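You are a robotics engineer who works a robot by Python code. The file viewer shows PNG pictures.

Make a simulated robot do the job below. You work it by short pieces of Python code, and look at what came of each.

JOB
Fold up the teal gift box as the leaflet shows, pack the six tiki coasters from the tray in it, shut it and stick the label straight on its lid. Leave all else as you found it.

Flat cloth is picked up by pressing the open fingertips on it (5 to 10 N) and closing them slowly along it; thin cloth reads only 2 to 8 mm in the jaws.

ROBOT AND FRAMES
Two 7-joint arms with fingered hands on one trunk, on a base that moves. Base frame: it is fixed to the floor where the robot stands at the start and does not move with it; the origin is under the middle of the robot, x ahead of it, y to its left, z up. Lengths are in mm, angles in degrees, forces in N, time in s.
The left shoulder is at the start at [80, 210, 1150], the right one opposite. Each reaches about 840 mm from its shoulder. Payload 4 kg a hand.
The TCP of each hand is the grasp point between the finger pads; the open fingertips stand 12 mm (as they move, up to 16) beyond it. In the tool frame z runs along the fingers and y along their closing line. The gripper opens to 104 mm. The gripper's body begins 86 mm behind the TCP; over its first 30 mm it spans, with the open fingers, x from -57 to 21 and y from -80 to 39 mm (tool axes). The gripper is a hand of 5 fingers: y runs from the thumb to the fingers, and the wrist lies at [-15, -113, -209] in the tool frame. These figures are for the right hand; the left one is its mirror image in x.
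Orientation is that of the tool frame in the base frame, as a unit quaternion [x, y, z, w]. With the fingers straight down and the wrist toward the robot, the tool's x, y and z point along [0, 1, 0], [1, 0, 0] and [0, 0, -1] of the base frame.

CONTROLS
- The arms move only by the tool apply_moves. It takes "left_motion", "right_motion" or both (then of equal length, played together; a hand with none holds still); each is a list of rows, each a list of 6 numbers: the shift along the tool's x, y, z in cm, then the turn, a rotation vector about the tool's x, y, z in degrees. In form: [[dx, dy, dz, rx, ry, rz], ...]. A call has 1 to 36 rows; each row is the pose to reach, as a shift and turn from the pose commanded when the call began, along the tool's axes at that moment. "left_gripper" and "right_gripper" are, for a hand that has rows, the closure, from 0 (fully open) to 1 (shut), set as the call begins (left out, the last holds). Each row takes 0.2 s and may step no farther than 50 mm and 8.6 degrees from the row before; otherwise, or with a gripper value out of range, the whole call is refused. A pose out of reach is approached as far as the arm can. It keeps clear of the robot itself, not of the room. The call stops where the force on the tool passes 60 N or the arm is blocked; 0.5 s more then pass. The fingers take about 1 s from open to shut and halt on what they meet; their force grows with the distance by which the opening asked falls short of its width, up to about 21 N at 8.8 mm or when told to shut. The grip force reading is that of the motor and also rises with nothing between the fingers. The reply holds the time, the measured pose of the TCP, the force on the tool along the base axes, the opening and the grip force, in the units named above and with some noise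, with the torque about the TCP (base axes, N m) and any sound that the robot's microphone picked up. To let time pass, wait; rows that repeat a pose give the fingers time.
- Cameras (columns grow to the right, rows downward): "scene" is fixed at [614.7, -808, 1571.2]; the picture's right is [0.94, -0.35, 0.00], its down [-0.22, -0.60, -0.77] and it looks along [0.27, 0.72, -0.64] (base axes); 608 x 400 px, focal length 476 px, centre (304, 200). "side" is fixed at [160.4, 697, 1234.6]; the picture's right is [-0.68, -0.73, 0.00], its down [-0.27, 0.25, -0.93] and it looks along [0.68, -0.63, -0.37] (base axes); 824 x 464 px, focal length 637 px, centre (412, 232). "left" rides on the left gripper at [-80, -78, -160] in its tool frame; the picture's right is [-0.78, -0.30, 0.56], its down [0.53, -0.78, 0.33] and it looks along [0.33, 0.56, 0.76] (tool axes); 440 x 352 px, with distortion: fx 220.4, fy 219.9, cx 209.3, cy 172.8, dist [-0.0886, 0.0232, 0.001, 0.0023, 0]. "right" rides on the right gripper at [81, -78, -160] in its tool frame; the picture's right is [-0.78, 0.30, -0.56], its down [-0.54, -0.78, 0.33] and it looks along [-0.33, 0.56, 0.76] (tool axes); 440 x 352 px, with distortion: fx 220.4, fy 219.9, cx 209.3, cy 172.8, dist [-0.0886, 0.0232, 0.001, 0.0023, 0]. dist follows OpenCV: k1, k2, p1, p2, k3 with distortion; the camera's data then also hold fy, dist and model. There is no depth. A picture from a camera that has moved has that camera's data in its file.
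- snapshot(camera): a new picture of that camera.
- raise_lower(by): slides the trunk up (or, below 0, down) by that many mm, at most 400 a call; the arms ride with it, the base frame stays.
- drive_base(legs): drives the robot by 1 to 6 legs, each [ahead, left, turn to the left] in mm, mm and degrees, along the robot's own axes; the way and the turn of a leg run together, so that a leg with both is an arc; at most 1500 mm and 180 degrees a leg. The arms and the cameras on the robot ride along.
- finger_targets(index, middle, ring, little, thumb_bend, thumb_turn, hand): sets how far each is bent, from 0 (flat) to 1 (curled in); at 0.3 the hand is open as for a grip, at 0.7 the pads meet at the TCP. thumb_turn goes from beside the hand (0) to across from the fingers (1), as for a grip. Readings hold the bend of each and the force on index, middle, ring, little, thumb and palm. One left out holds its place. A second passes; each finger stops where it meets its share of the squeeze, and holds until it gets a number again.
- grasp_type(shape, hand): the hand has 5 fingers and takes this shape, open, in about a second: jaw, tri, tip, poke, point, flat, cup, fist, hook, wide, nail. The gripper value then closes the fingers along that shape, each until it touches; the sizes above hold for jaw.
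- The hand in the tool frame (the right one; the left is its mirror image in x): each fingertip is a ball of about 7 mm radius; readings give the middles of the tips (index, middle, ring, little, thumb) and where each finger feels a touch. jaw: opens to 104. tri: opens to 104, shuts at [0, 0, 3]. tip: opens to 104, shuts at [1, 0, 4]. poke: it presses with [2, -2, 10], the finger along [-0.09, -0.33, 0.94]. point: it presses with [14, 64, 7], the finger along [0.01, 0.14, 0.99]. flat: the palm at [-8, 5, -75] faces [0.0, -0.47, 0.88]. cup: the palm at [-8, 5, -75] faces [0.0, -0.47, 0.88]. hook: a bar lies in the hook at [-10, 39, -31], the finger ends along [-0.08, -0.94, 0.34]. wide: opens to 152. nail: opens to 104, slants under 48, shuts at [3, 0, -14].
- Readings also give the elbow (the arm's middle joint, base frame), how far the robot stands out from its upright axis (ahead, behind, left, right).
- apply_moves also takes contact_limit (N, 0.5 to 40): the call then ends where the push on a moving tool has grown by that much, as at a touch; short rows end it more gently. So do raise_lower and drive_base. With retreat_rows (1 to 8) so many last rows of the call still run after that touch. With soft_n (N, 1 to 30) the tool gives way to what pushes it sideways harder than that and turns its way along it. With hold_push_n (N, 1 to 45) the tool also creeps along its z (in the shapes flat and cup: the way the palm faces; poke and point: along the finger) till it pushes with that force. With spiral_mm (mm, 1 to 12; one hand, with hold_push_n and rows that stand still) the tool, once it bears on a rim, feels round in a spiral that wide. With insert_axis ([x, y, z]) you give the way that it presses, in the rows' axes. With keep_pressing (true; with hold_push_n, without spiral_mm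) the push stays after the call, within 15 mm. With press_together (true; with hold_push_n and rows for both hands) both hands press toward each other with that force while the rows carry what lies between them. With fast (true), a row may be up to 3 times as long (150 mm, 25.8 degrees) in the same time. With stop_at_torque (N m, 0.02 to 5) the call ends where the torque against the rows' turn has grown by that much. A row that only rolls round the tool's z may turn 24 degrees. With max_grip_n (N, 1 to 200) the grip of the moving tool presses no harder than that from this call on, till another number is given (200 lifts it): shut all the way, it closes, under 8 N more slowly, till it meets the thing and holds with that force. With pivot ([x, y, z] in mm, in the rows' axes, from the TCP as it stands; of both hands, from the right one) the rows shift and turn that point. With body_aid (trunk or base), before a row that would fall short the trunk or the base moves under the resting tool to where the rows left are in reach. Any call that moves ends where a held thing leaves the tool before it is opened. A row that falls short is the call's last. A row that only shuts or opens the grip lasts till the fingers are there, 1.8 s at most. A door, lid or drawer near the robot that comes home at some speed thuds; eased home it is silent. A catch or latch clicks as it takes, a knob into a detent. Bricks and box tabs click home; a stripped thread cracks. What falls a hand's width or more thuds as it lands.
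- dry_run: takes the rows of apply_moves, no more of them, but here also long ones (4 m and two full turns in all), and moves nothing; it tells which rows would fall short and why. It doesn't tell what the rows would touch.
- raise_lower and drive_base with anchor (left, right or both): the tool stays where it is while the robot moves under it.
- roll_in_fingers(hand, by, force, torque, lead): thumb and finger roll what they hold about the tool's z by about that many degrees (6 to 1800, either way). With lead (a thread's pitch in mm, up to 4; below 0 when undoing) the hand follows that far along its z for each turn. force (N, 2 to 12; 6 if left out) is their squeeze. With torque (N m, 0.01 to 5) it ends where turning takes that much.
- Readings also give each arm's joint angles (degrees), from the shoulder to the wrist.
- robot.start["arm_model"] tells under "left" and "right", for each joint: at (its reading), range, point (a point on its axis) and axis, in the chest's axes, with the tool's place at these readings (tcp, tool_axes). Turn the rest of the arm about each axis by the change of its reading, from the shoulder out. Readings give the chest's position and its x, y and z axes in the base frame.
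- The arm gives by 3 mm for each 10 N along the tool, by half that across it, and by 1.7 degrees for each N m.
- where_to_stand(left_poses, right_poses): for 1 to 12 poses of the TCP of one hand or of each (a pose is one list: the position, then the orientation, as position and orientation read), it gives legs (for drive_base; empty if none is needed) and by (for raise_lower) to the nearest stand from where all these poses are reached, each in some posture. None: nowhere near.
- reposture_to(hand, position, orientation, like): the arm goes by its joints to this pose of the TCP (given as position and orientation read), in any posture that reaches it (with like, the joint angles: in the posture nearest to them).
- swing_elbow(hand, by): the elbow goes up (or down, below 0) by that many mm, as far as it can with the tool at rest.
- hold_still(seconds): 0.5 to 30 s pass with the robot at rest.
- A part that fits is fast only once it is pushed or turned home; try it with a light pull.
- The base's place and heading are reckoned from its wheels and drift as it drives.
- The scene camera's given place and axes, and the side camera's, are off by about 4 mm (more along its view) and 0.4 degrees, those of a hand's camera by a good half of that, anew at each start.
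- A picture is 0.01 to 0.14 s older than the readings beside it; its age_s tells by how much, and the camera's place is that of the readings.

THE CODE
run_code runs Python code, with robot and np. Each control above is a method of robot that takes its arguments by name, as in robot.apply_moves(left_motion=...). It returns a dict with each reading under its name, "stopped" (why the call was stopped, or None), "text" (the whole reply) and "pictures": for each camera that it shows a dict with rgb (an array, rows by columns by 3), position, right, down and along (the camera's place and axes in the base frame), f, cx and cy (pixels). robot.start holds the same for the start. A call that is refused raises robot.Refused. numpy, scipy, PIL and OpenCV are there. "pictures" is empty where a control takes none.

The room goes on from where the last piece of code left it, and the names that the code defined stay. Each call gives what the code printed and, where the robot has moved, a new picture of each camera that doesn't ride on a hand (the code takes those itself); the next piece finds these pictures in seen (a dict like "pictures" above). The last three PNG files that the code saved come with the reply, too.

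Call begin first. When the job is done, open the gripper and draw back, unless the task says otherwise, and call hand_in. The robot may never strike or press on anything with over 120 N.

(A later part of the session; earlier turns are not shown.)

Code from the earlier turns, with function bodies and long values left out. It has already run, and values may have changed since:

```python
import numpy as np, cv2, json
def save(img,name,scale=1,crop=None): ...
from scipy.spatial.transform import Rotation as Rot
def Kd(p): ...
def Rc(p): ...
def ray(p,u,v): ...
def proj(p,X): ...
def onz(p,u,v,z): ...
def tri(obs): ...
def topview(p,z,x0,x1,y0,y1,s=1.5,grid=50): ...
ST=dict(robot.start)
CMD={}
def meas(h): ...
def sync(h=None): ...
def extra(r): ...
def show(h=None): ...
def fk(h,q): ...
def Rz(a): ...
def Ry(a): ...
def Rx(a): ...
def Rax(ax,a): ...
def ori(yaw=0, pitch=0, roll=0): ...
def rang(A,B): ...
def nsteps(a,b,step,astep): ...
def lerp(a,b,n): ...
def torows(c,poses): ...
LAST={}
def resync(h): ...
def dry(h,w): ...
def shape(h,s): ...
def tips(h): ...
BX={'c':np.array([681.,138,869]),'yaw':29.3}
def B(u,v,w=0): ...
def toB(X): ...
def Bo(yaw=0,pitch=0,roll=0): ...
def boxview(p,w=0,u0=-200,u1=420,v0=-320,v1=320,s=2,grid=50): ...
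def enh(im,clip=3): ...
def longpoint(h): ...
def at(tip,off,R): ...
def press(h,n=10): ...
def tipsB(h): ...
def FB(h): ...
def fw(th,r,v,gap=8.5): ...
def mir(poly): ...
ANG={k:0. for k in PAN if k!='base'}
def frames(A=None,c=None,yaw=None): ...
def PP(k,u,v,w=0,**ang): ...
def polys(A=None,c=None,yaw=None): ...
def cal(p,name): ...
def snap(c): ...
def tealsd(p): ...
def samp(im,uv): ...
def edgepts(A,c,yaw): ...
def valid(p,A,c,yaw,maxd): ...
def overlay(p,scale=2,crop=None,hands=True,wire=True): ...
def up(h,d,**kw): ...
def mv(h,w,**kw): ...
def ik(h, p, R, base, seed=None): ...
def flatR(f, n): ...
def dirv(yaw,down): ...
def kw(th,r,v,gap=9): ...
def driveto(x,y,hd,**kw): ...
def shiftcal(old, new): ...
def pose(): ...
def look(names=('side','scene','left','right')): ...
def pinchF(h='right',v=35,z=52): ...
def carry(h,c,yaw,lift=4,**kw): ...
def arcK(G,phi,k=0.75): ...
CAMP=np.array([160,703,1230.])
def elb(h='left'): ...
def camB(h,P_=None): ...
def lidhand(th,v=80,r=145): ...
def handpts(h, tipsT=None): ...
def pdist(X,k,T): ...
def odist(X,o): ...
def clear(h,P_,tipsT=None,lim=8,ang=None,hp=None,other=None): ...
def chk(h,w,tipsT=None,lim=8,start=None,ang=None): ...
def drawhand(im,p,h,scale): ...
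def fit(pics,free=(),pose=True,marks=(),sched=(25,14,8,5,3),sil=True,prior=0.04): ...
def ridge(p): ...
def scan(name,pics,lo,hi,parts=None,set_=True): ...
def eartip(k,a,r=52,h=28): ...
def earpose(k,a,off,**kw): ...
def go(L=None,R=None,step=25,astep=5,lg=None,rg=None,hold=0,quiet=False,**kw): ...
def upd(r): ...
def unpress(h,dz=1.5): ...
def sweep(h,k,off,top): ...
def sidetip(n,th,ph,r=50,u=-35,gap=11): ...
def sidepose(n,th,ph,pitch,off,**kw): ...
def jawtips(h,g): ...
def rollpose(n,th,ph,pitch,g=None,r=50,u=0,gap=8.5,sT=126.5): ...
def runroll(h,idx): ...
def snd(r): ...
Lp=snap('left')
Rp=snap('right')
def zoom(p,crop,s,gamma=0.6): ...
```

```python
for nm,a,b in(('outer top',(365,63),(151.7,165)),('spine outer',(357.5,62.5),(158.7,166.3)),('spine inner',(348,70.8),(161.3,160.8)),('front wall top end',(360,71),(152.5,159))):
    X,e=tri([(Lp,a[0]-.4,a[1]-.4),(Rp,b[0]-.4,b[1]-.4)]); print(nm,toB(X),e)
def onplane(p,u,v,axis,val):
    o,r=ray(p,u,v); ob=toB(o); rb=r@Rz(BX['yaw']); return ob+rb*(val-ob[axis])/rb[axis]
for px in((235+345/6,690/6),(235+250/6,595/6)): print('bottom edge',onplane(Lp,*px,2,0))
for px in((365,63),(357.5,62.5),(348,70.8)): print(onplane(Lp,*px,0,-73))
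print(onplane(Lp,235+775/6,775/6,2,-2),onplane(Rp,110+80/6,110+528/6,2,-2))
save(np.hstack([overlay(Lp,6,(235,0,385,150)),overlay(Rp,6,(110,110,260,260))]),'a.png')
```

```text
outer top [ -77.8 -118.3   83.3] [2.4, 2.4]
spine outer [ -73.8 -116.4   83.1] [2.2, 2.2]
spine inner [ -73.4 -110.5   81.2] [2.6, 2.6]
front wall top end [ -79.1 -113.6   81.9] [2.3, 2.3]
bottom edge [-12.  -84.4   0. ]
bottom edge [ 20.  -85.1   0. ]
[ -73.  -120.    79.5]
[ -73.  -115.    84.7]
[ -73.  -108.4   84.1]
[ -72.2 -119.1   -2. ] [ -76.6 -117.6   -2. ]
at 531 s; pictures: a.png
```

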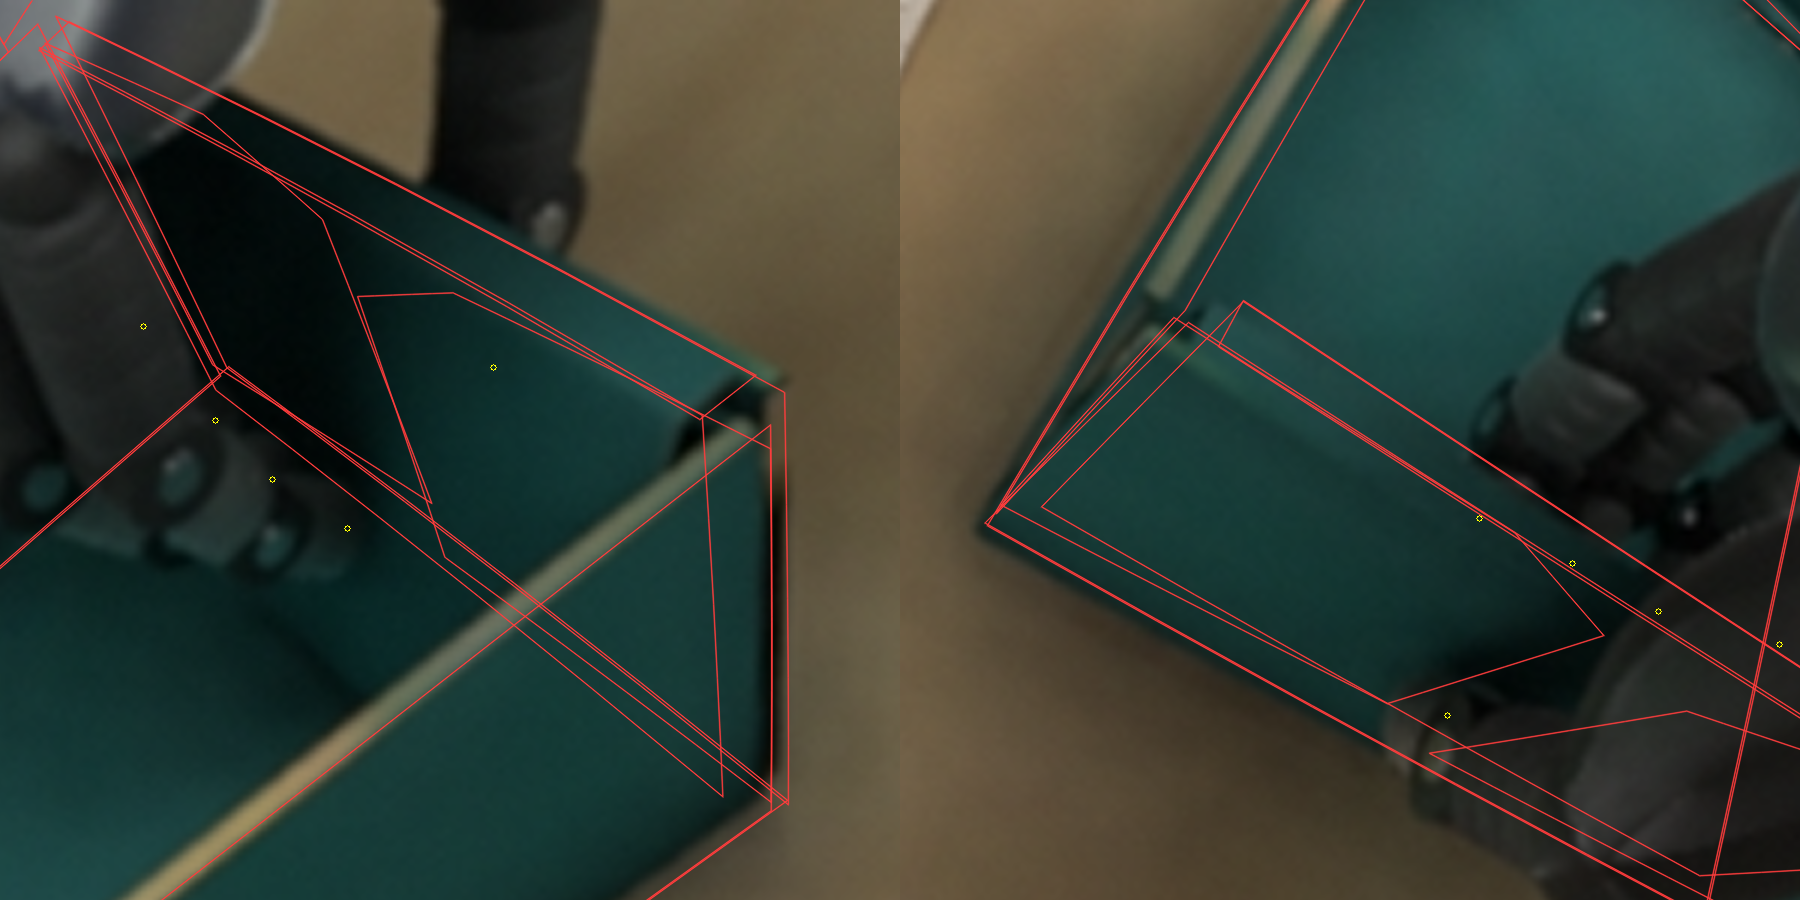

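```python
def jawpose(n,g,h,pitch=0,sT=126.5,u=-11):
    hd='left' if n=='L' else 'right'; sv=1 if n=='L' else -1
    return at(B(u,sv*sT,h),jawtips(hd,g)[4],Bo(-90*sv,pitch))
def rep(h,tag=''):
    o='left' if h=='right' else 'right'; t=tipsB(h); r=LAST['r']
    print(tag,'w',ST[h+'_gripper_width'],t[1],t[4],FB(h),ST[h+'_finger forces'],FB(o),snd(r))
resync('right')
mv('right',jawpose('R',0.68,42,sT=128),rg=0.68,step=3,hold=3); rep('right','open')
mv('right',jawpose('R',0.55,40,sT=129),rg=0.55,step=4,hold=3); rep('right','open')
print(clear('right',jawpose('R',0.55,18,sT=129),jawtips('right',.55),lim=5))
r=mv('right',jawpose('R',0.55,18,sT=129),step=4,hold=2,contact_limit=8); rep('right','down')
for g in (0.63,0.7,0.77,0.84,0.9,1.0):
    mv('right',jawpose('R',min(g,.89),18,pitch=0,sT=127),rg=g,step=2,hold=3); rep('right',g)
    if abs(FB('right')[1])>12: break
save(np.hstack([zoom(snap('left'),(200,0,400,180),4),zoom(snap('right'),(90,100,290,280),4)]),'a.png')
```

```text
open w 35.1 [  2.2 -81.8  40.5] [ -10.5 -130.    41.6] [-0.2  0.6  0.7] [0.6, 0.6, 0.0, 0.0, 0.0, 0.0] [ 0.  -0.1 13.6] {}
open w 47.6 [ -0.1 -69.   36.7] [ -10.2 -132.1   37.8] [-0.1  0.6 -0.1] [0.3, 0.5, 0.0, 0.1, 0.0, 0.1] [ 0.1  0.1 12.9] {}
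{'SR': (2, 'thumb2')}
down w 47.5 [  0.5 -69.2  13.9] [ -10.8 -131.5   15.7] [0.1 0.5 0.6] [0.0, 0.4, 0.0, 0.0, 0.0, 0.0] [ 0.2  0.4 13.2] {}
0.63 w 34.1 [  1.6 -77.5  17.8] [  -9.2 -127.9   18.6] [ 0.1 -1.4 -0.1] [0.1, 0.2, 0.1, 0.1, 1.6, 0.0] [ 0.   0.5 13.1] {}
0.7 w 31.4 [  2.1 -82.8  15.8] [  -9.7 -127.1   16.6] [-0.4 -0.6  0.2] [0.3, 0.2, 0.4, 0.0, 0.6, 0.1] [ 0.1 -0.1 12.9] {}
0.77 w 26.7 [  1.9 -87.1  16. ] [  -9.3 -125.8   17.6] [-0.7  2.6 -0.1] [2.7, 1.4, 1.8, 0.0, 3.1, 0.0] [ 0.4 -1.1 12.6] {}
0.84 w 20.1 [  1.5 -95.1  14.4] [  -9.8 -125.7   16.5] [-0.9  3.4  0.1] [5.5, 2.9, 1.6, 0.1, 6.6, 0.0] [ 0.7 -1.5 13. ] {}
0.9 w 13.8 [   2.  -103.    14.4] [  -8.3 -125.7   15.7] [-0.2  0.5 -0.1] [3.6, 1.6, 0.6, 0.4, 5.0, 0.1] [ 0.1 -0.3 13. ] {}
1.0 w 10.0 [   2.1 -104.5   14.6] [  -7.8 -124.4   15.9] [-0.3  0.   0.2] [8.8, 4.0, 1.0, 1.0, 16.0, 0.0] [ 0.2 -0.6 12.8] {}
at 544 s; pictures: scene, side, a.png
```

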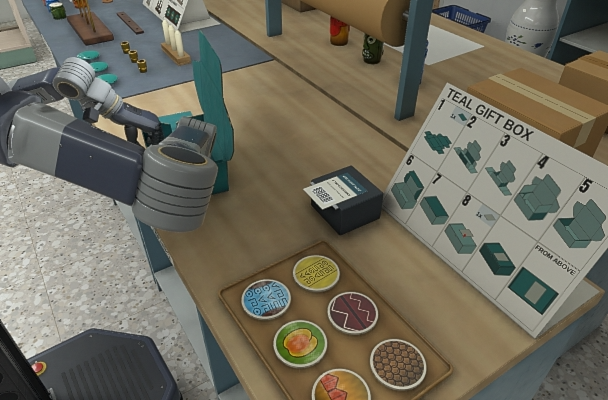

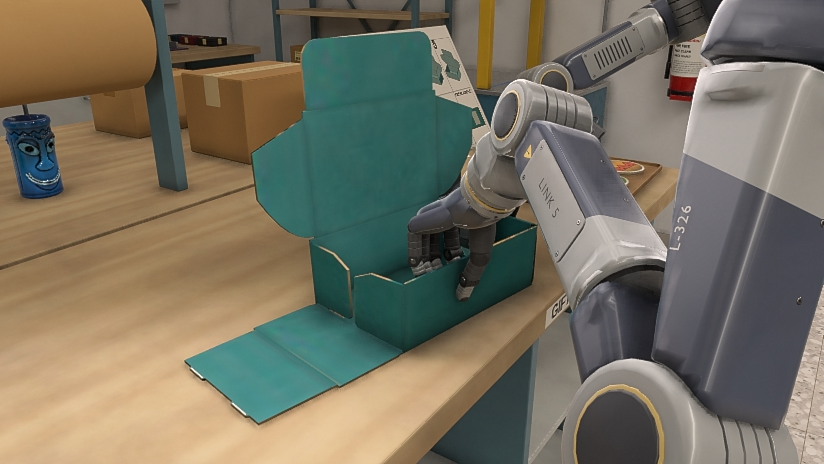

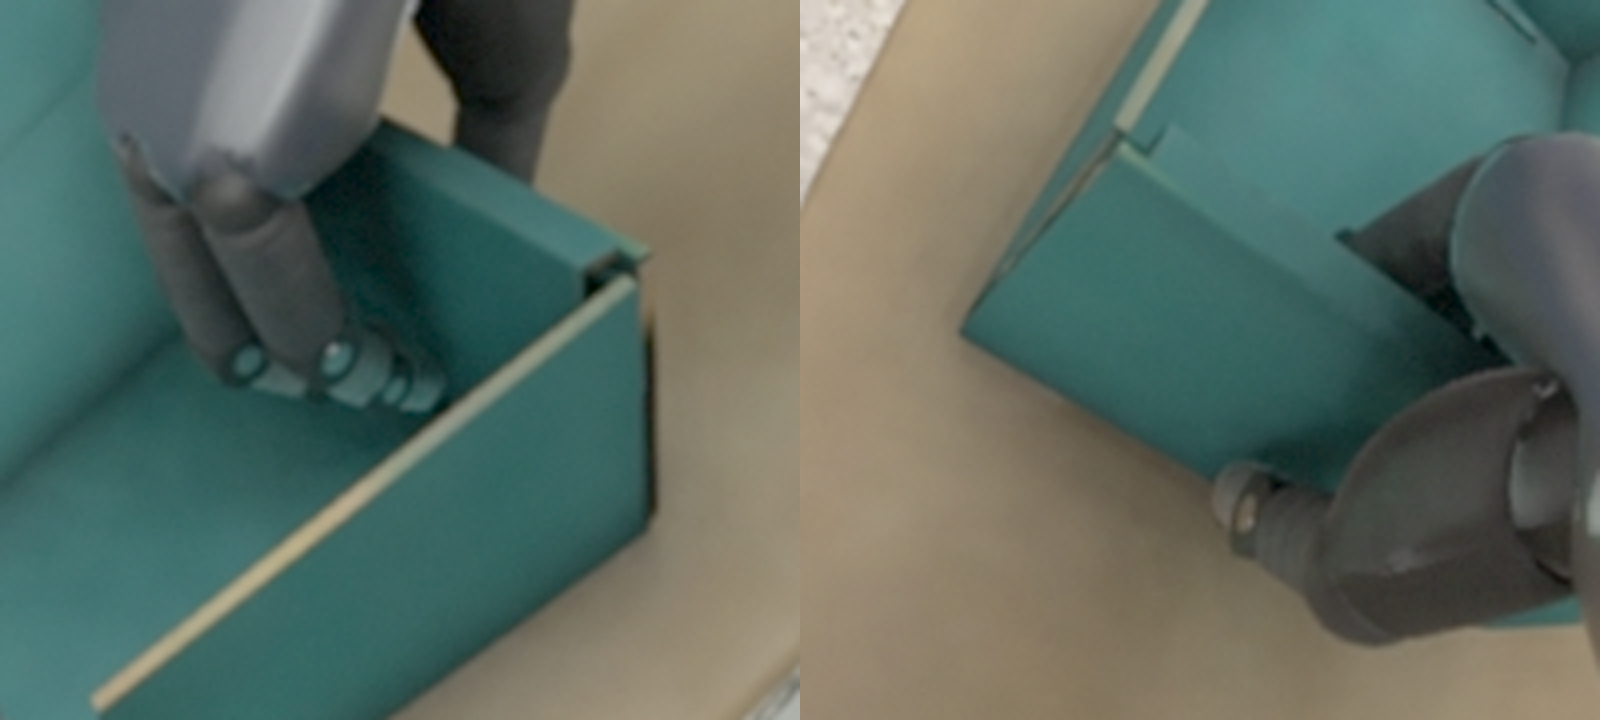

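```python
print(LAST['r']['text'].split('right_position')[0][:60],'...',LAST['r']['text'][-420:]); print(list(LAST['r'].keys()))
_upd=upd
def upd(r):
    for l in r.get('text','').split('\n'):
        if any(t in l.lower() for t in('sound','click','thud','microph','heard','crack')): print('  >>',l)
    return _upd(r)
mv('right',CMD['right'],hold=4); rep('right')
for g in (0.8,0.65):
    mv('right',CMD['right'],rg=g,hold=3); rep('right',g)
up('right',95,step=12)
pics=look(); ANG.update(SR=90,PR=90,IR=90,eFR=90,eKR=90)
fit(pics,['K'],sched=(8,5,3))
save(np.hstack([zoom(pics[2],(200,0,400,180),4),overlay(pics[3],2)[:720,:880][:704].repeat(1,0)[:704] if False else cv2.resize(overlay(pics[3],2),(900,720))]),'a.png')
```

```text
time_s: 544.3
left_position: [593.9, 221.0, 905.8]
left_orie ... ht_joint angles: [47.7, 75.7, -115.0, 99.2, 89.4, -34.6, -30.1]
right_elbow: [623.7, -304.7, 1194.2]
right joints allow a turn about the tool's z of: [0.0, -160.0]
trunk travel left (down, up): [-634.0, 206.0]
robot x, y, heading: [255.0, 47.2, 15.6]
stands out: [475.0, 270.0, 422.0, 508.0]
chest position: [252.2, 46.3, 1259.3]
chest axes: [[0.9638, 0.2666, -0.0011], [-0.2666, 0.9638, 0.0006], [0.0013, -0.0003, 1.0]]
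['stopped', 'text', 'time_s', 'left_position', 'left_orientation', 'left_ft_force', 'left_mean force', 'left_still pressing with', 'left_ft_torque', 'left_gripper_width', 'left_grasp_force', 'left_shape', 'left_bend', 'left_finger forces', 'left_fingertips', 'left_touch', 'left_joint angles', 'left_elbow', 'right_position', 'right_orientation', 'right_ft_force', 'right_mean force', 'right_ft_torque', 'right_gripper_width', 'right_grasp_force', 'right_shape', 'right_bend', 'right_finger forces', 'right_fingertips', 'right_touch', 'right_joint angles', 'right_elbow', "right joints allow a turn about the tool's z of", 'trunk travel left (down, up)', 'robot x, y, heading', 'stands out', 'chest position', 'chest axes', 'pictures']
 w 10.1 [   1.7 -104.4   14.7] [  -7.2 -124.2   16.3] [-0.5 -1.1  0.2] [8.5, 3.9, 1.0, 1.0, 15.9, 0.1] [ 0.  -0.1 12.9] {}
  >> heard: click, click
  extra {'heard': 'click, click'}
0.8 w 19.7 [  2.7 -97.9  14.4] [  -7.8 -132.8   14.7] [-0.2 -0.4 -0.1] [0.1, 0.0, 0.0, 0.0, 0.0, 0.1] [ 0.2 -0.2 12.9] {'heard': 'click, click'}
0.65 w 34.9 [  2.8 -89.9  13.9] [  -8.1 -141.    15.2] [-0.2  0.1  0.1] [0.1, 0.1, 0.0, 0.0, 0.0, 0.0] [-0.1 -0.  12.9] {}
fit c [671.4 197.  862. ] yaw 2.2 {'K': 88} n [227, 68, 100, 83] rms 1.12
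at 551 s; pictures: scene, side, a.png
```

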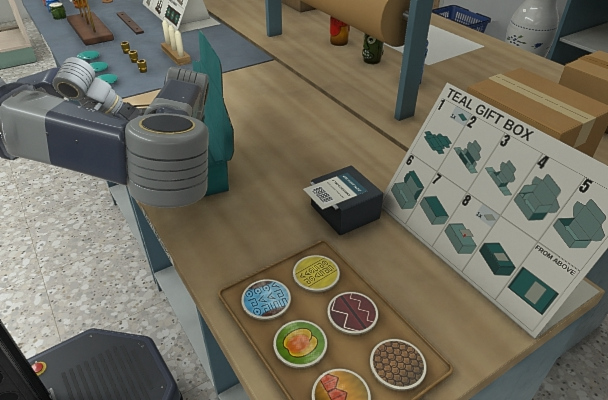

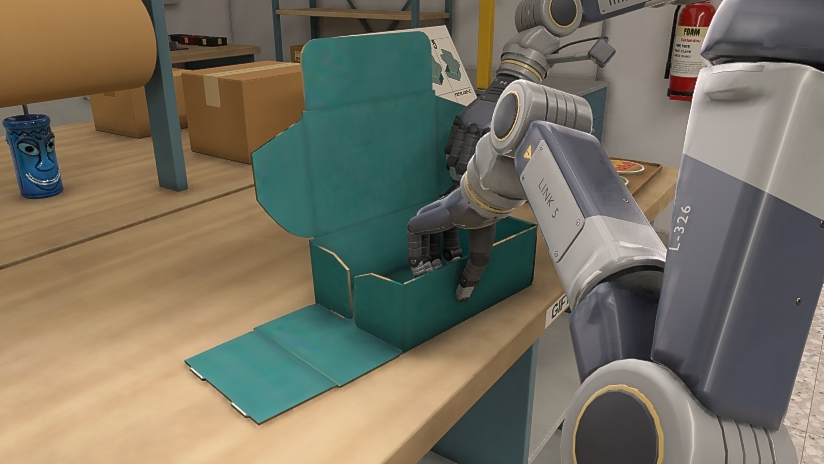

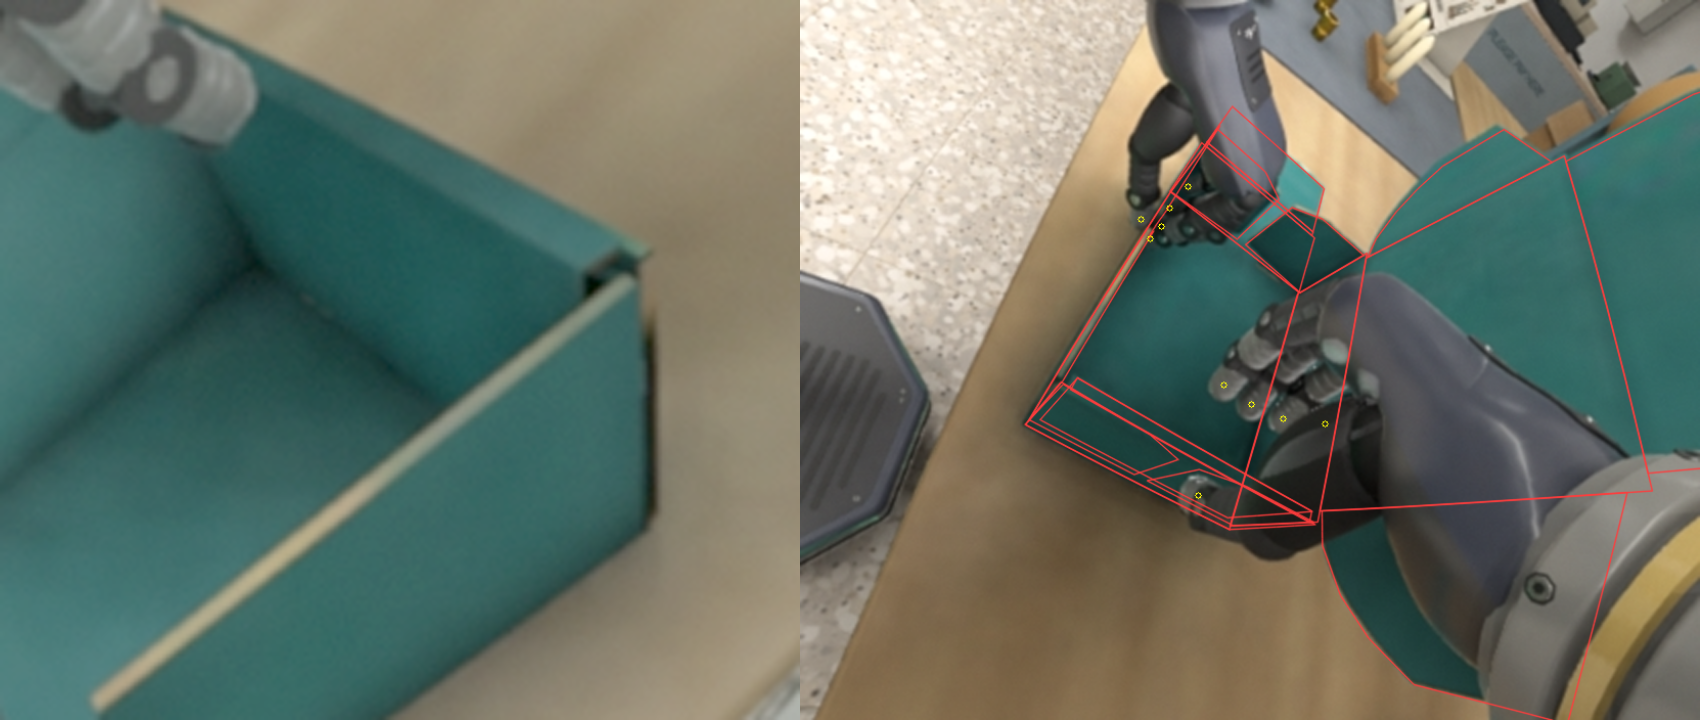

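```python
w=[(B(-30,-220,130),Bo(70,0)),(B(-90,-290,150),Bo(40,0))]; chk('right',w); mv('right',w,rg=0.4)
unpress('left',2)
carry('left',(688,135),28,lift=2)
pics=look(); fit(pics,['K'],sched=(20,14,8,5,3)); print(toB(meas('left')[0]))
mv('left',CMD['left'],lg=0.4,hold=4)
w=[(CMD['left'][0]+[0,0,75],CMD['left'][1]),(B(-110,240,130),Bo(-45,0))]; chk('left',w); mv('left',w); print(elb())
offL=longpoint('left')
pics=look(); fit(pics,['K'],sched=(8,5,3)); scan('F',pics,70,110,['F']);scan('eFL',pics,60,120);scan('eKL',pics,60,120)
Rg=Bo(5,0); w=[(B(-90,-80,150),Rg),(B(-77,-25,130),Rg),(B(-77,-25,52),Rg)]; chk('right',w)
save(np.hstack([overlay(pics[2],1.5),overlay(pics[3],1.5)]),'a.png')
```

```text
fit c [689.6 138.1 862. ] yaw 28.7 {'K': 88} n [182, 129, 102, 165] rms 1.26
[-78.5  27.6  44.7]
   left hand would fall short: row 2 (row 2: the arm would meet the robot's body; short by 68.0 mm and 12.0 degrees; the last pose is in reach with the trunk moved by 50.0 mm; with body_aid the robot looks for a place from which the rows are in reach)
  extra {'left hand out of reach, approached as far as the arm can': "row 10 (row 10: the arm would meet the robot's body; short by 13.0 mm and 2.0 degrees)"}
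  OFF left [63.7 10.8] [ 39.  -50.3  -3.1] [49.8, -14.0, -59.6, 144.4, -3.0, -101.2, -17.6]
  stopped: 
(array([-380.,  280.,  107.]), 569)
left [0.01, 0.99, 0.98, 0.85, 1.0, 0.85] [[-12.1, 96.1, -24.7], [10.2, -8.8, -57.2], [23.8, -13.7, -58.8], [29.0, -18.0, -34.6], [-19.3, 36.1, -33.9]]
fit c [688.8 138.4 862. ] yaw 28.5 {'K': 88} n [196, 146, 141, 161] rms 1.22
F best 89.0 [('side', 89, 1.9), ('scene', 87, 0.4), ('left', 91, 3.2), ('right', 86, 3.1)]
eFL best 86.0 [('side', 86, 2.3), ('scene', 79, 1.2), ('left', 88, 3.3), ('right', 90, 2.3)]
eKL best 87.0 [('side', 86, 3.9), ('scene', 86, 0.9), ('left', 88, 2.6), ('right', 85, 1.2)]
at 568 s; pictures: scene, side, a.png
```

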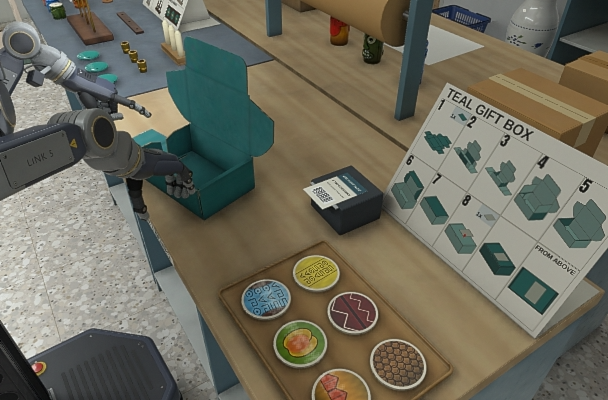

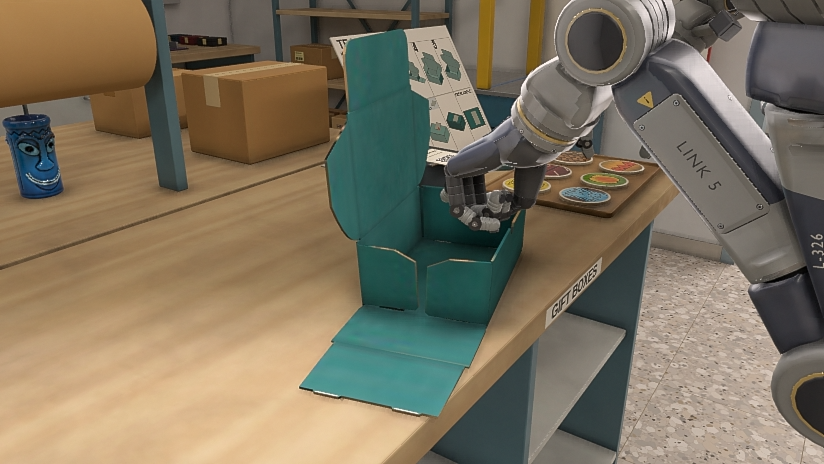

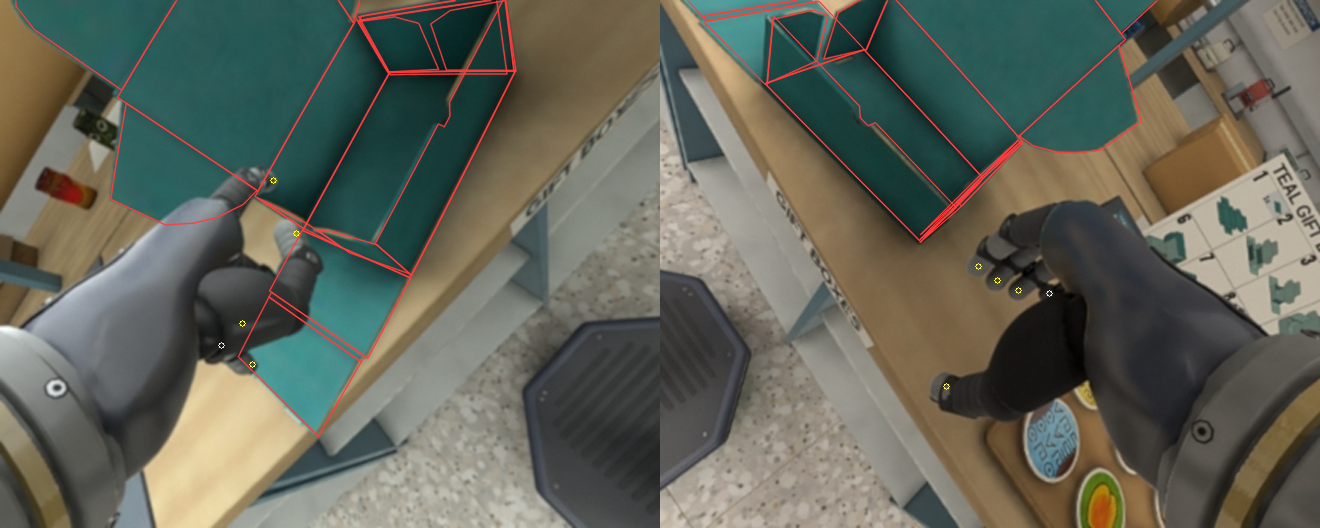

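```python
upd(robot.swing_elbow(hand='left',by=120)); sync('left'); print(elb(),ST['left_joint angles'])
offL=np.array([-12.2,96.2,-25.2]); Rs=Bo(-85,-10)
w=[at(B(-40,210,110),offL,Bo(-60,-5)),at(B(-48,300,60),offL,Rs),at(B(-48,320,13),offL,Rs)]
chk('left',w,lim=10)
for x in w: mv('left',x,step=15,hold=1); print(elb())
def pinchF(h='right',v=35,z=52):
    Rg=Bo(6 if h=='right' else -6,0)
    mv(h,(B(-77,v,128),Rg),**{h[0]+'g':0.4}); mv(h,(B(-77,v,z),Rg),step=15)
    mv(h,CMD[h],hold=6,**{h[0]+'g':1.0}); show(h)
mv('right',(B(-90,-80,150),Rg)); pinchF('right',-25)
G0=(CMD['right'][0]+[0,0,.5],CMD['right'][1])
mv('right',[arcK(G0,a) for a in (5,10,15,20,22)],step=6,hold=2)
pics=look()
keep=(pose(),dict(ANG)); ANG.update(pitch=20,dz=26); BX['c']=B(5,0)
fit(pics,['pitch','dz','roll'],sched=(14,8,5,3)); e=[PP('IL',u,290,-3) for u in(-71,-45,0)]
save(np.hstack([overlay(pics[2],1.5),overlay(pics[3],1.5)]),'a.png')
BX['c'],BX['yaw']=keep[0];ANG.clear();ANG.update(keep[1]); print(np.array([toB(x) for x in e]),tipsB('left')[0])
```

```text
(array([-415.,   95.,  224.]), 704) [80.6, -53.9, -72.4, 144.5, -22.0, -91.8, -59.3]
  seg 2 {'table': (6, 'index3')}
   left hand would fall short: row 1 (row 1: joint 6 at its end (1 is at the shoulder); short by 31.0 mm and 6.0 degrees; another posture of the arm reaches the last pose; with body_aid the robot looks for a place from which the rows are in reach)
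  extra {'left hand out of reach, approached as far as the arm can': 'row 8 (row 8: joint 6 at its end (1 is at the shoulder); short by 14.0 mm and 3.0 degrees)'}
  OFF left [25.8  5.9] [  6.2 -24.6   4.9] [26.0, -1.7, 3.9, 134.1, 35.2, -115.4, -50.7]
  stopped: 
(array([-333.,  306.,   96.]), 537)
(array([-322.,  542.,  199.]), 295)
(array([-334.,  532.,  189.]), 313)
right p [633.2  78.7 911.7] F [-1.1, 0.8, 0.0] T [-0.02, -0.01, -0.01] w 0.0 ff [12.1, 7.2, 0.6, 0.0, 18.6, 0.0] q [44.2, 67.7, -116.5, 122.3, 20.6, -69.8, 76.2]
fit c [701.2 136.3 862. ] yaw 22.0 {'pitch': 23, 'dz': 31, 'roll': 1} n [128, 104, 46, 128] rms 1.11
[[-23.4 287.5  60.8]
 [  0.4 285.   50.6]
 [ 41.6 280.6  33. ]] [-48.6 319.1  14. ]
at 595 s; pictures: scene, side, a.png
```

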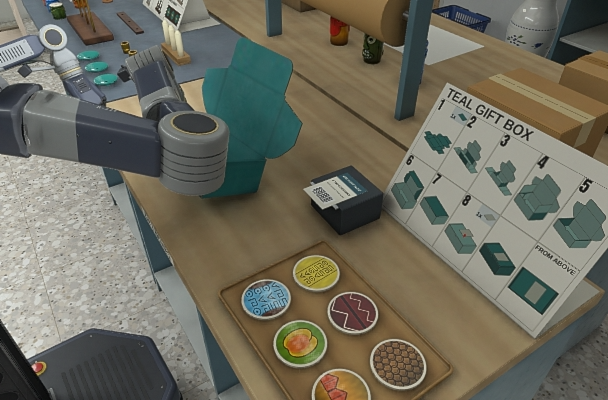

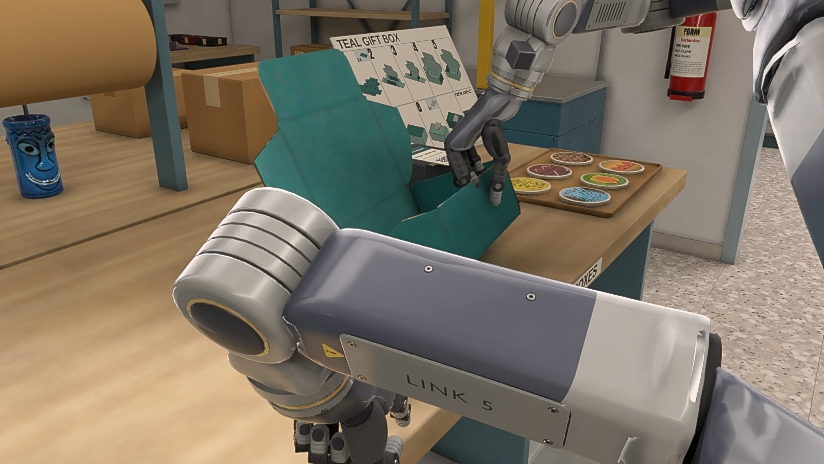

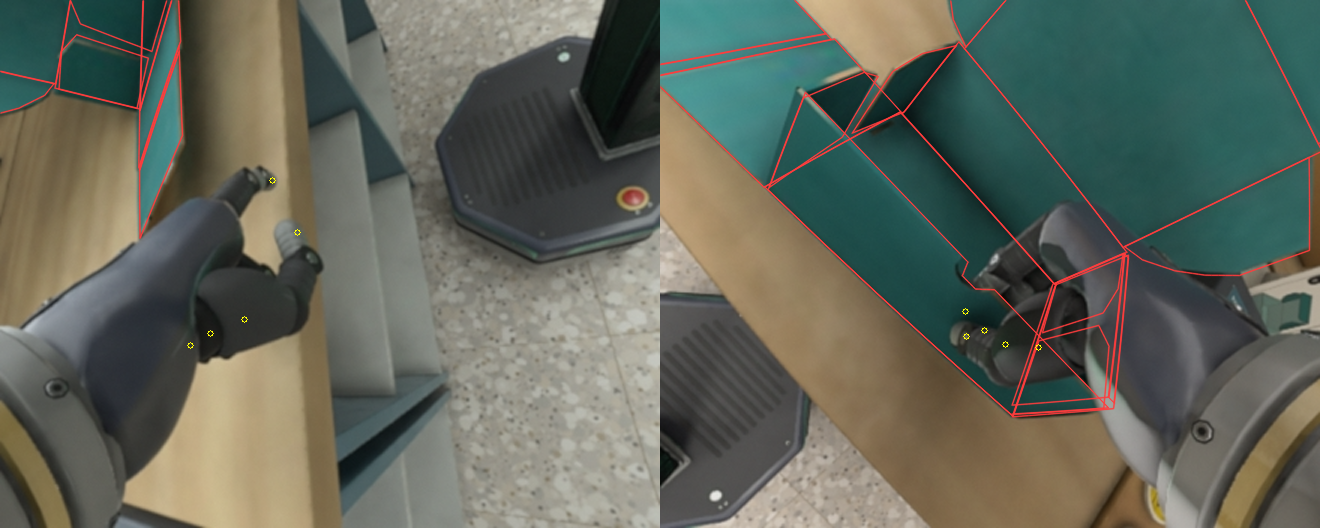

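```python
Rs=Bo(-90,-10)
mv('left',at(B(-2,312,13),offL,Rs),step=8)
r=mv('left',at(B(-4,271,13),offL,Rs),step=5,contact_limit=4,hold=1); print(tipsB('left')[0],ST.get('left_touch'))
mv('right',[arcK(G0,a) for a in (15,10,5,0)],step=5,hold=1); press('right',14); print(ST.get('left_touch'),ST['left_finger forces'])
BX['yaw']=22.5;BX['c']=np.array([691,133,862.])
pics=look(); ANG.update(SL=12,PL=2,IL=2); fit(pics,['SL','K'],sched=(14,8,5,3)); print(tipsB('left')[0],toB(meas('right')[0])); scan('F',pics,70,110,['F'])
save(np.hstack([overlay(pics[2],1.5),overlay(pics[3],1.5)]),'a.png')
```

```text
[ -4.2 274.1   9.7] None
right p [633.6  79.3 908.4] F [-0.2, -2.0, 12.2] T [-0.03, 0.01, 0.09] w 0.0 ff [11.5, 7.7, 1.1, 0.0, 20.9, 0.0] q [44.3, 67.9, -116.8, 121.8, 20.5, -68.7, 76.0]
[[-13.2, 83.7, -47.3], None, None, None, None] [0.4, 0.0, 0.1, 0.0, 0.0, 0.0]
fit c [696.3 129.5 862. ] yaw 22.9 {'SL': 12, 'K': 88} n [77, 104, 54, 72] rms 1.27
[-36.3 278.4  14.9] [-77.3 -21.9  46.4]
F best 89.0 [('side', 89, 1.1), ('scene', 105, 0.4), ('left', 70, 0.0), ('right', 89, 0.8)]
at 604 s; pictures: scene, side, a.png
```

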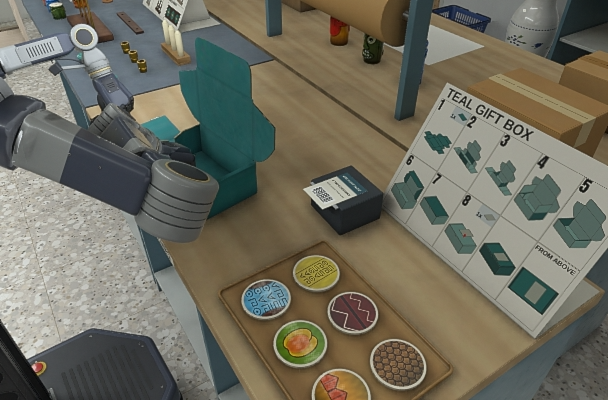

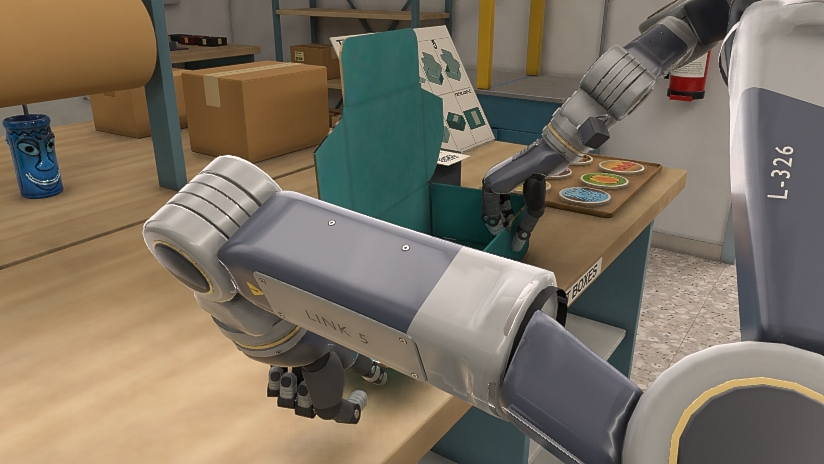

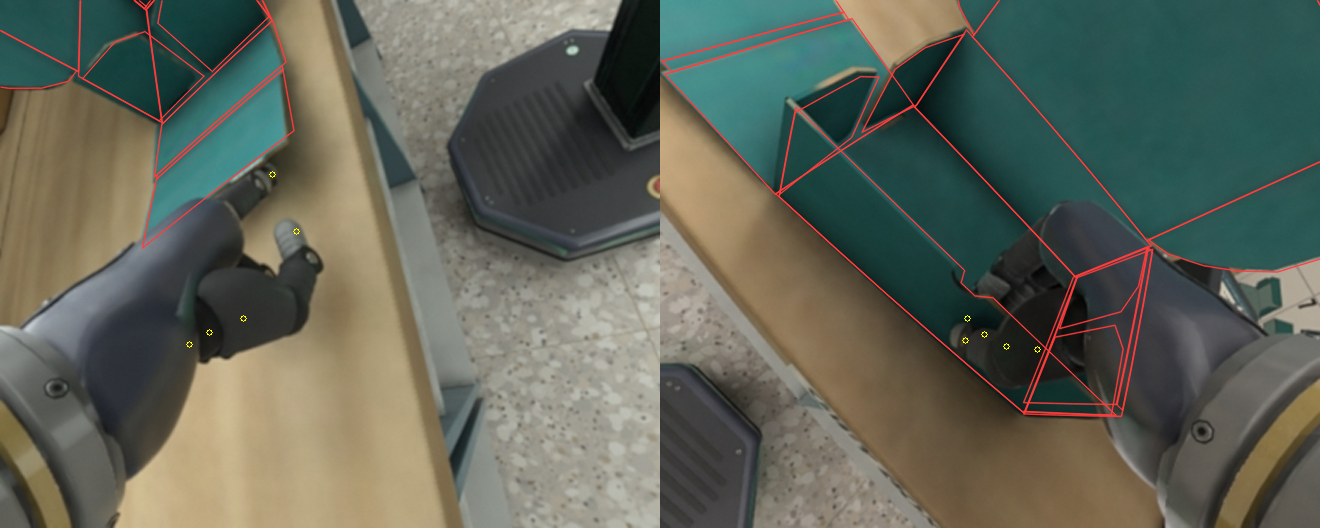

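```python
plan=[(20,10,0,62,-35),(30,16,8,55,-35),(45,20,8,52,-35),(60,22,5,52,-30),(75,24,0,55,-20),(87,26,0,57,-20),(89,45,-5,60,-20),(89,70,-12,60,-20),(89,83,-17,60,-20),(89,97,-22,60,-20)]
print(dry('left',[sidepose('L',th,ph,pi,offL,r=r_,u=u) for th,ph,pi,r_,u in plan]).split('\n')[0])
for th,ph,pi,r_,u in plan:
    P_=sidepose('L',th,ph,pi,offL,r=r_,u=u); c=clear('left',P_,ang={'SL':th,'PL':ph/2,'IL':ph/2}); c.pop('IL',0)
    r=mv('left',P_,step=6,astep=3,hold=2)
    print(th,ph,c,tipsB('left')[0],FB('left'),FB('right'),elb()[1])
    ANG.update(SL=th,PL=ph/2,IL=ph/2)
    if r['stopped'] or np.linalg.norm(FB('left'))>4.5 or elb()[1]<150: break
save(np.hstack([overlay(snap('left'),1.5,wire=False),overlay(snap('right'),1.5)]),'a.png')
```

```text
left hand would fall short: row 5, 6, 7, 8, 9, 10 (row 5: joint 1, 2 at its end (1 is at the shoulder); short by 4.0 mm and 0.0 degrees; another posture of the arm reaches the last pose; with body_aid the robot looks for a place from which the rows are in reach)
20 10 {} [-36.9 261.4  51.5] [-0.2  0.3 -0.4] [-1.3 -2.6 13.6] 296
30 16 {} [-32.  245.6  70.4] [-0.2  0.7 -0.7] [-2.4 -2.1 13.5] 310
45 20 {} [-32.4 216.2 104.2] [ 0.1  0.4 -0.1] [-1.5 -1.3 14.2] 305
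60 22 {} [-26.  179.8 131. ] [-0.3  0.8 -0.6] [-1.5 -1.  14.5] 290
  extra {'left hand out of reach, approached as far as the arm can': 'row 8 (row 8: joint 1, 2 at its end (1 is at the shoulder); short by 5.0 mm and 1.0 degrees)'}
75 24 {} [-26.5 149.3 138.8] [-0.   0.8 -1.1] [-1.1 -1.1 14.9] 208
  extra {'left hand out of reach, approached as far as the arm can': 'row 1 (row 1: joint 1, 2 at its end (1 is at the shoulder); short by 5.0 mm and 0.0 degrees)'}
  OFF left [37.4  0.6] [-18.7  31.8  -6.2] [-106.6, -66.1, 92.4, 105.1, 95.4, -72.9, -50.3]
  stopped: 
87 26 {} [-18.9 147.2 141.9] [0.2 0.5 0. ] [-1.2 -0.8 14.3] 211
  extra {'left hand out of reach, approached as far as the arm can': 'row 1 (row 1: joint 1, 2 at its end (1 is at the shoulder); short by 4.0 mm and 0.0 degrees)'}
  OFF left [60.1  5.7] [-28.7  52.1  -8.6] [-106.5, -66.0, 92.3, 105.6, 95.1, -72.6, -49.5]
  stopped: 
89 45 {} [-21.4 147.2 140.3] [-0.1  0.8  0. ] [-1.2 -0.7 14.3] 207
  extra {'left hand out of reach, approached as far as the arm can': 'row 1 (row 1: joint 1, 2 at its end (1 is at the shoulder); short by 6.0 mm and 1.0 degrees)'}
  OFF left [78.4 12.7] [-35.8  69.7  -1.5] [-106.5, -66.0, 92.3, 105.6, 95.0, -72.6, -49.5]
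  stopped: 
89 70 {} [-22.7 143.3 144. ] [-0.4  0.6  0.3] [-1.  -0.6 14.2] 207
  extra {'left hand out of reach, approached as far as the arm can': 'row 1 (row 1: joint 1, 2 at its end (1 is at the shoulder); short by 5.0 mm and 1.0 degrees)'}
  OFF left [85.2 17.7] [-39.1  75.6   3. ] [-106.4, -65.9, 92.1, 105.9, 94.8, -72.4, -49.2]
  stopped: 
89 83 {} [-33.2 142.5 145.1] [-0.2  0.4 -0.4] [-1.1 -0.7 14.2] 207
  extra {'left hand out of reach, approached as far as the arm can': 'row 1 (row 1: joint 1, 2 at its end (1 is at the shoulder); short by 5.0 mm and 1.0 degrees)'}
  OFF left [89.7 22.3] [-41.8  78.9   8.1] [-106.4, -66.0, 91.9, 106.4, 94.3, -72.2, -48.9]
  stopped: 
89 97 {} [-24.8 141.9 142.2] [-0.2  0.5 -0. ] [-1.1 -0.6 14. ] 207
at 624 s; pictures: scene, side, a.png
```

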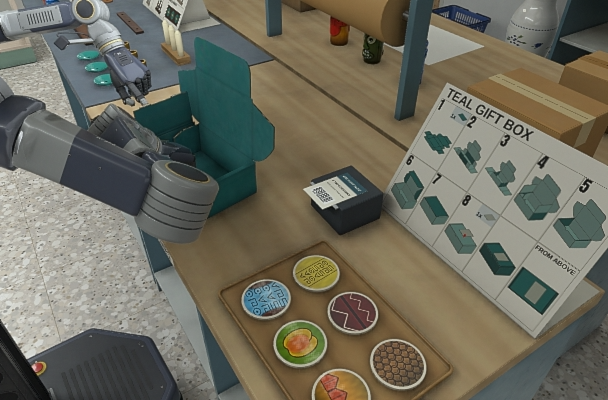

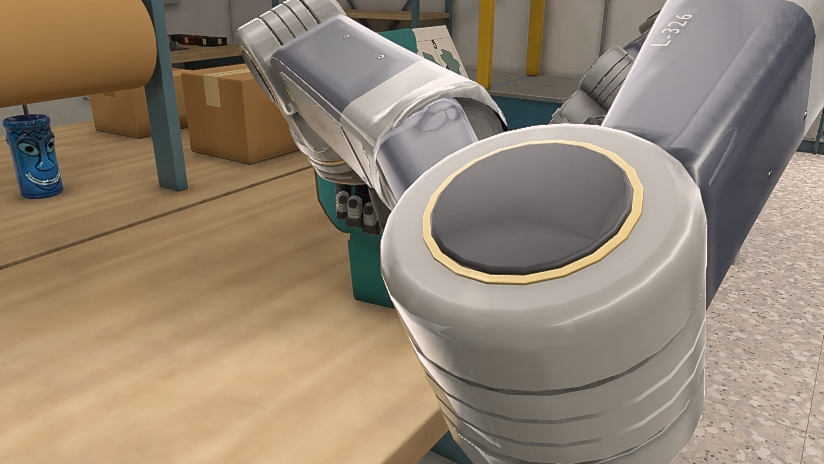

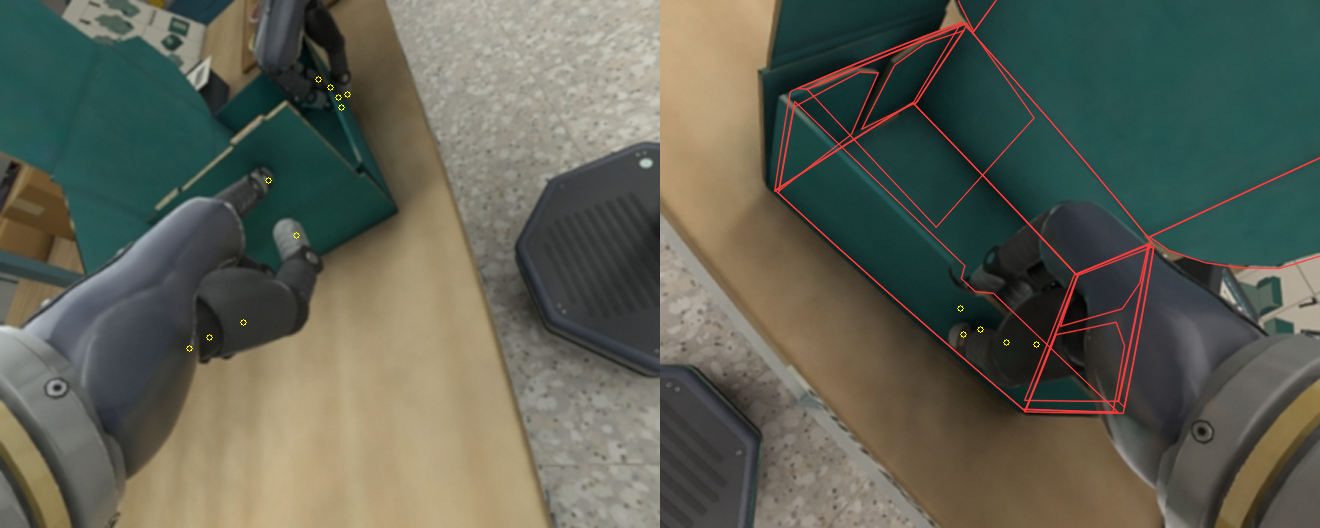

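```python
upd(robot.hold_still(seconds=0.6)); sync('left'); ANG.update(SL=70,PL=8,IL=8)
p,R=CMD['left']
w=[(p+Rz(BX['yaw'])@np.array([0,70,-5]),R),(B(-20,380,170),Bo(-60,-5)),(B(-20,420,230),Bo(-25,0))]
chk('left',w)
for x in w:
    mv('left',x,step=15,hold=1); print(elb(),ST['left_joint angles'])
```

```text
seg 0 {'IL': (-6, 'index3')}
(array([-292.,  532.,  222.]), 252) [-98.6, -55.0, 102.8, 101.5, 90.1, -89.4, -61.4]
(array([-307.,  552.,  243.]), 226) [-93.5, -60.5, 113.2, 105.5, 86.6, -93.9, -40.2]
(array([-339.,  560.,  249.]), 223) [-85.7, -62.8, 121.7, 114.1, 80.1, -91.1, -8.9]
at 630 s; pictures: scene, side
```

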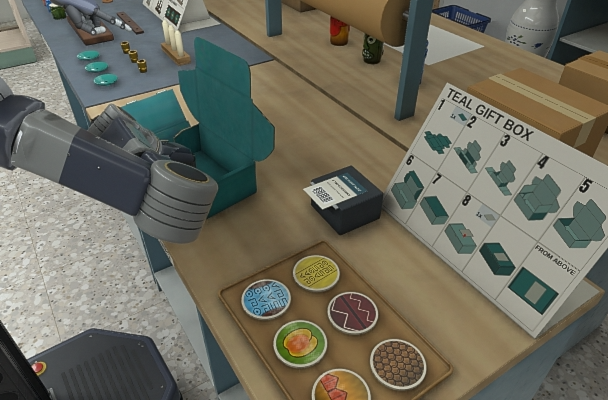

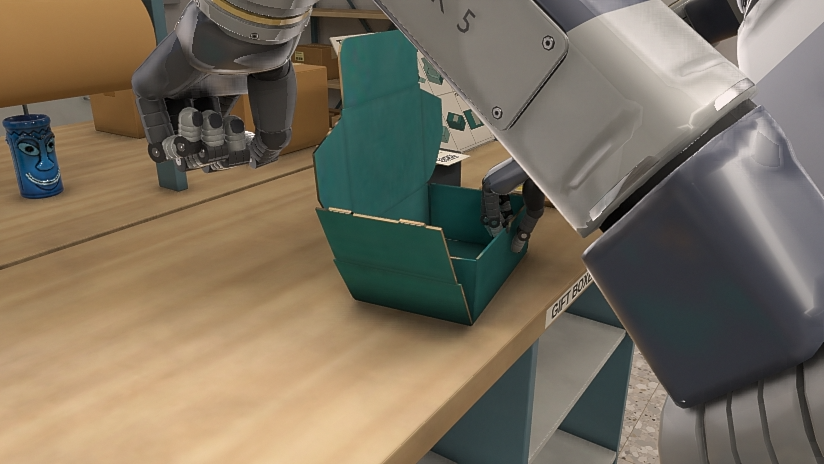

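```python
def basenow():
    x,y,hd=ST['robot x, y, heading']; c=ST['chest position']; return (c[0],c[1],hd,c[2])
def fkw(h,q):
    b=basenow(); t,R,pts,_=fk(h,q); Rb=Rz(b[2]); o=np.array([b[0],b[1],b[3]]); return Rb@t+o,Rb@R,pts@Rb.T+o
q0=np.array(ST['left_joint angles'])
for tgt in [(B(-20,420,230),Bo(-25,0)),(B(-20,330,200),Bo(-45,0))]:
    e,q1,el=ik('left',*tgt,basenow(),[75,55,-70,110,70,-85,0]); print(e,q1)
    for s in np.linspace(0,1,7):
        t,R,pts=fkw('left',q0+(q1-q0)*s); print('  ',toB(t).round(),toB(pts[3]).round(),round(np.linalg.norm(pts[3]-CAMP)),clear('left',(t,R),lim=30))
```

```text
0.0036885964224592457 [ 89.8  57.9 -53.1 113.8  75.7 -96.7  -9.9]
   [-23. 423. 233.] [-343.  557.  252.] 226 {}
   [-125.  377.   95.] [-447.  467.  177.] 374 {}
   [-125.  257.   86.] [-451.  350.  125.] 491 {}
   [-51. 199. 168.] [-369.  286.   99.] 534 {}
   [  8. 222. 258.] [-272.  322.  107.] 490 {}
   [ 24. 294. 281.] [-244.  435.  151.] 373 {}
   [-20. 420. 230.] [-323.  542.  229.] 244 {}
9.710801131378974e-05 [ 84.   57.7 -63.9 116.7  79.6 -89.7 -16. ]
   [-23. 423. 233.] [-343.  557.  252.] 226 {}
   [-124.  363.   94.] [-444.  470.  178.] 371 {}
   [-126.  230.   92.] [-450.  355.  125.] 487 {}
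   [-59. 157. 184.] [-371.  289.   99.] 531 {'IL': (27, 'middle1')}
   [ -9. 160. 273.] [-273.  320.  107.] 492 {}
   [  9. 211. 278.] [-235.  429.  151.] 379 {}
   [-20. 330. 200.] [-300.  541.  231.] 241 {}
at 630 s; pictures: none, as the robot has not moved
```

```python
def repost(h,P_,like):
    r=upd(robot.reposture_to(hand=h,position=[float(x) for x in P_[0]],orientation=[float(x) for x in Rot.from_matrix(P_[1]).as_quat()],like=[float(x) for x in like]))
    upd(robot.hold_still(seconds=0.6)); sync(h); print(r['stopped'],ST[h+'_joint angles'],elb(h)); return r
mv('left',(B(0,430,275),Bo(-25,0)),hold=1); print(elb())
try: repost('left',(B(0,430,275),Bo(-25,0)),[85,60,-55,110,75,-95,-10])
except robot.Refused as e: print('refused',e)
show('right')
```

```text
(array([-293.,  558.,  268.]), 206)
refused it found no way there; nothing moved
right p [633.5  80.4 907.3] F [-0.1, -1.3, 13.0] T [-0.03, -0.05, -0.06] w 0.0 ff [13.0, 7.5, 1.1, 0.1, 21.9, 0.0] q [44.3, 67.7, -116.8, 121.7, 20.3, -68.8, 76.1]
at 631 s; pictures: scene, side
```

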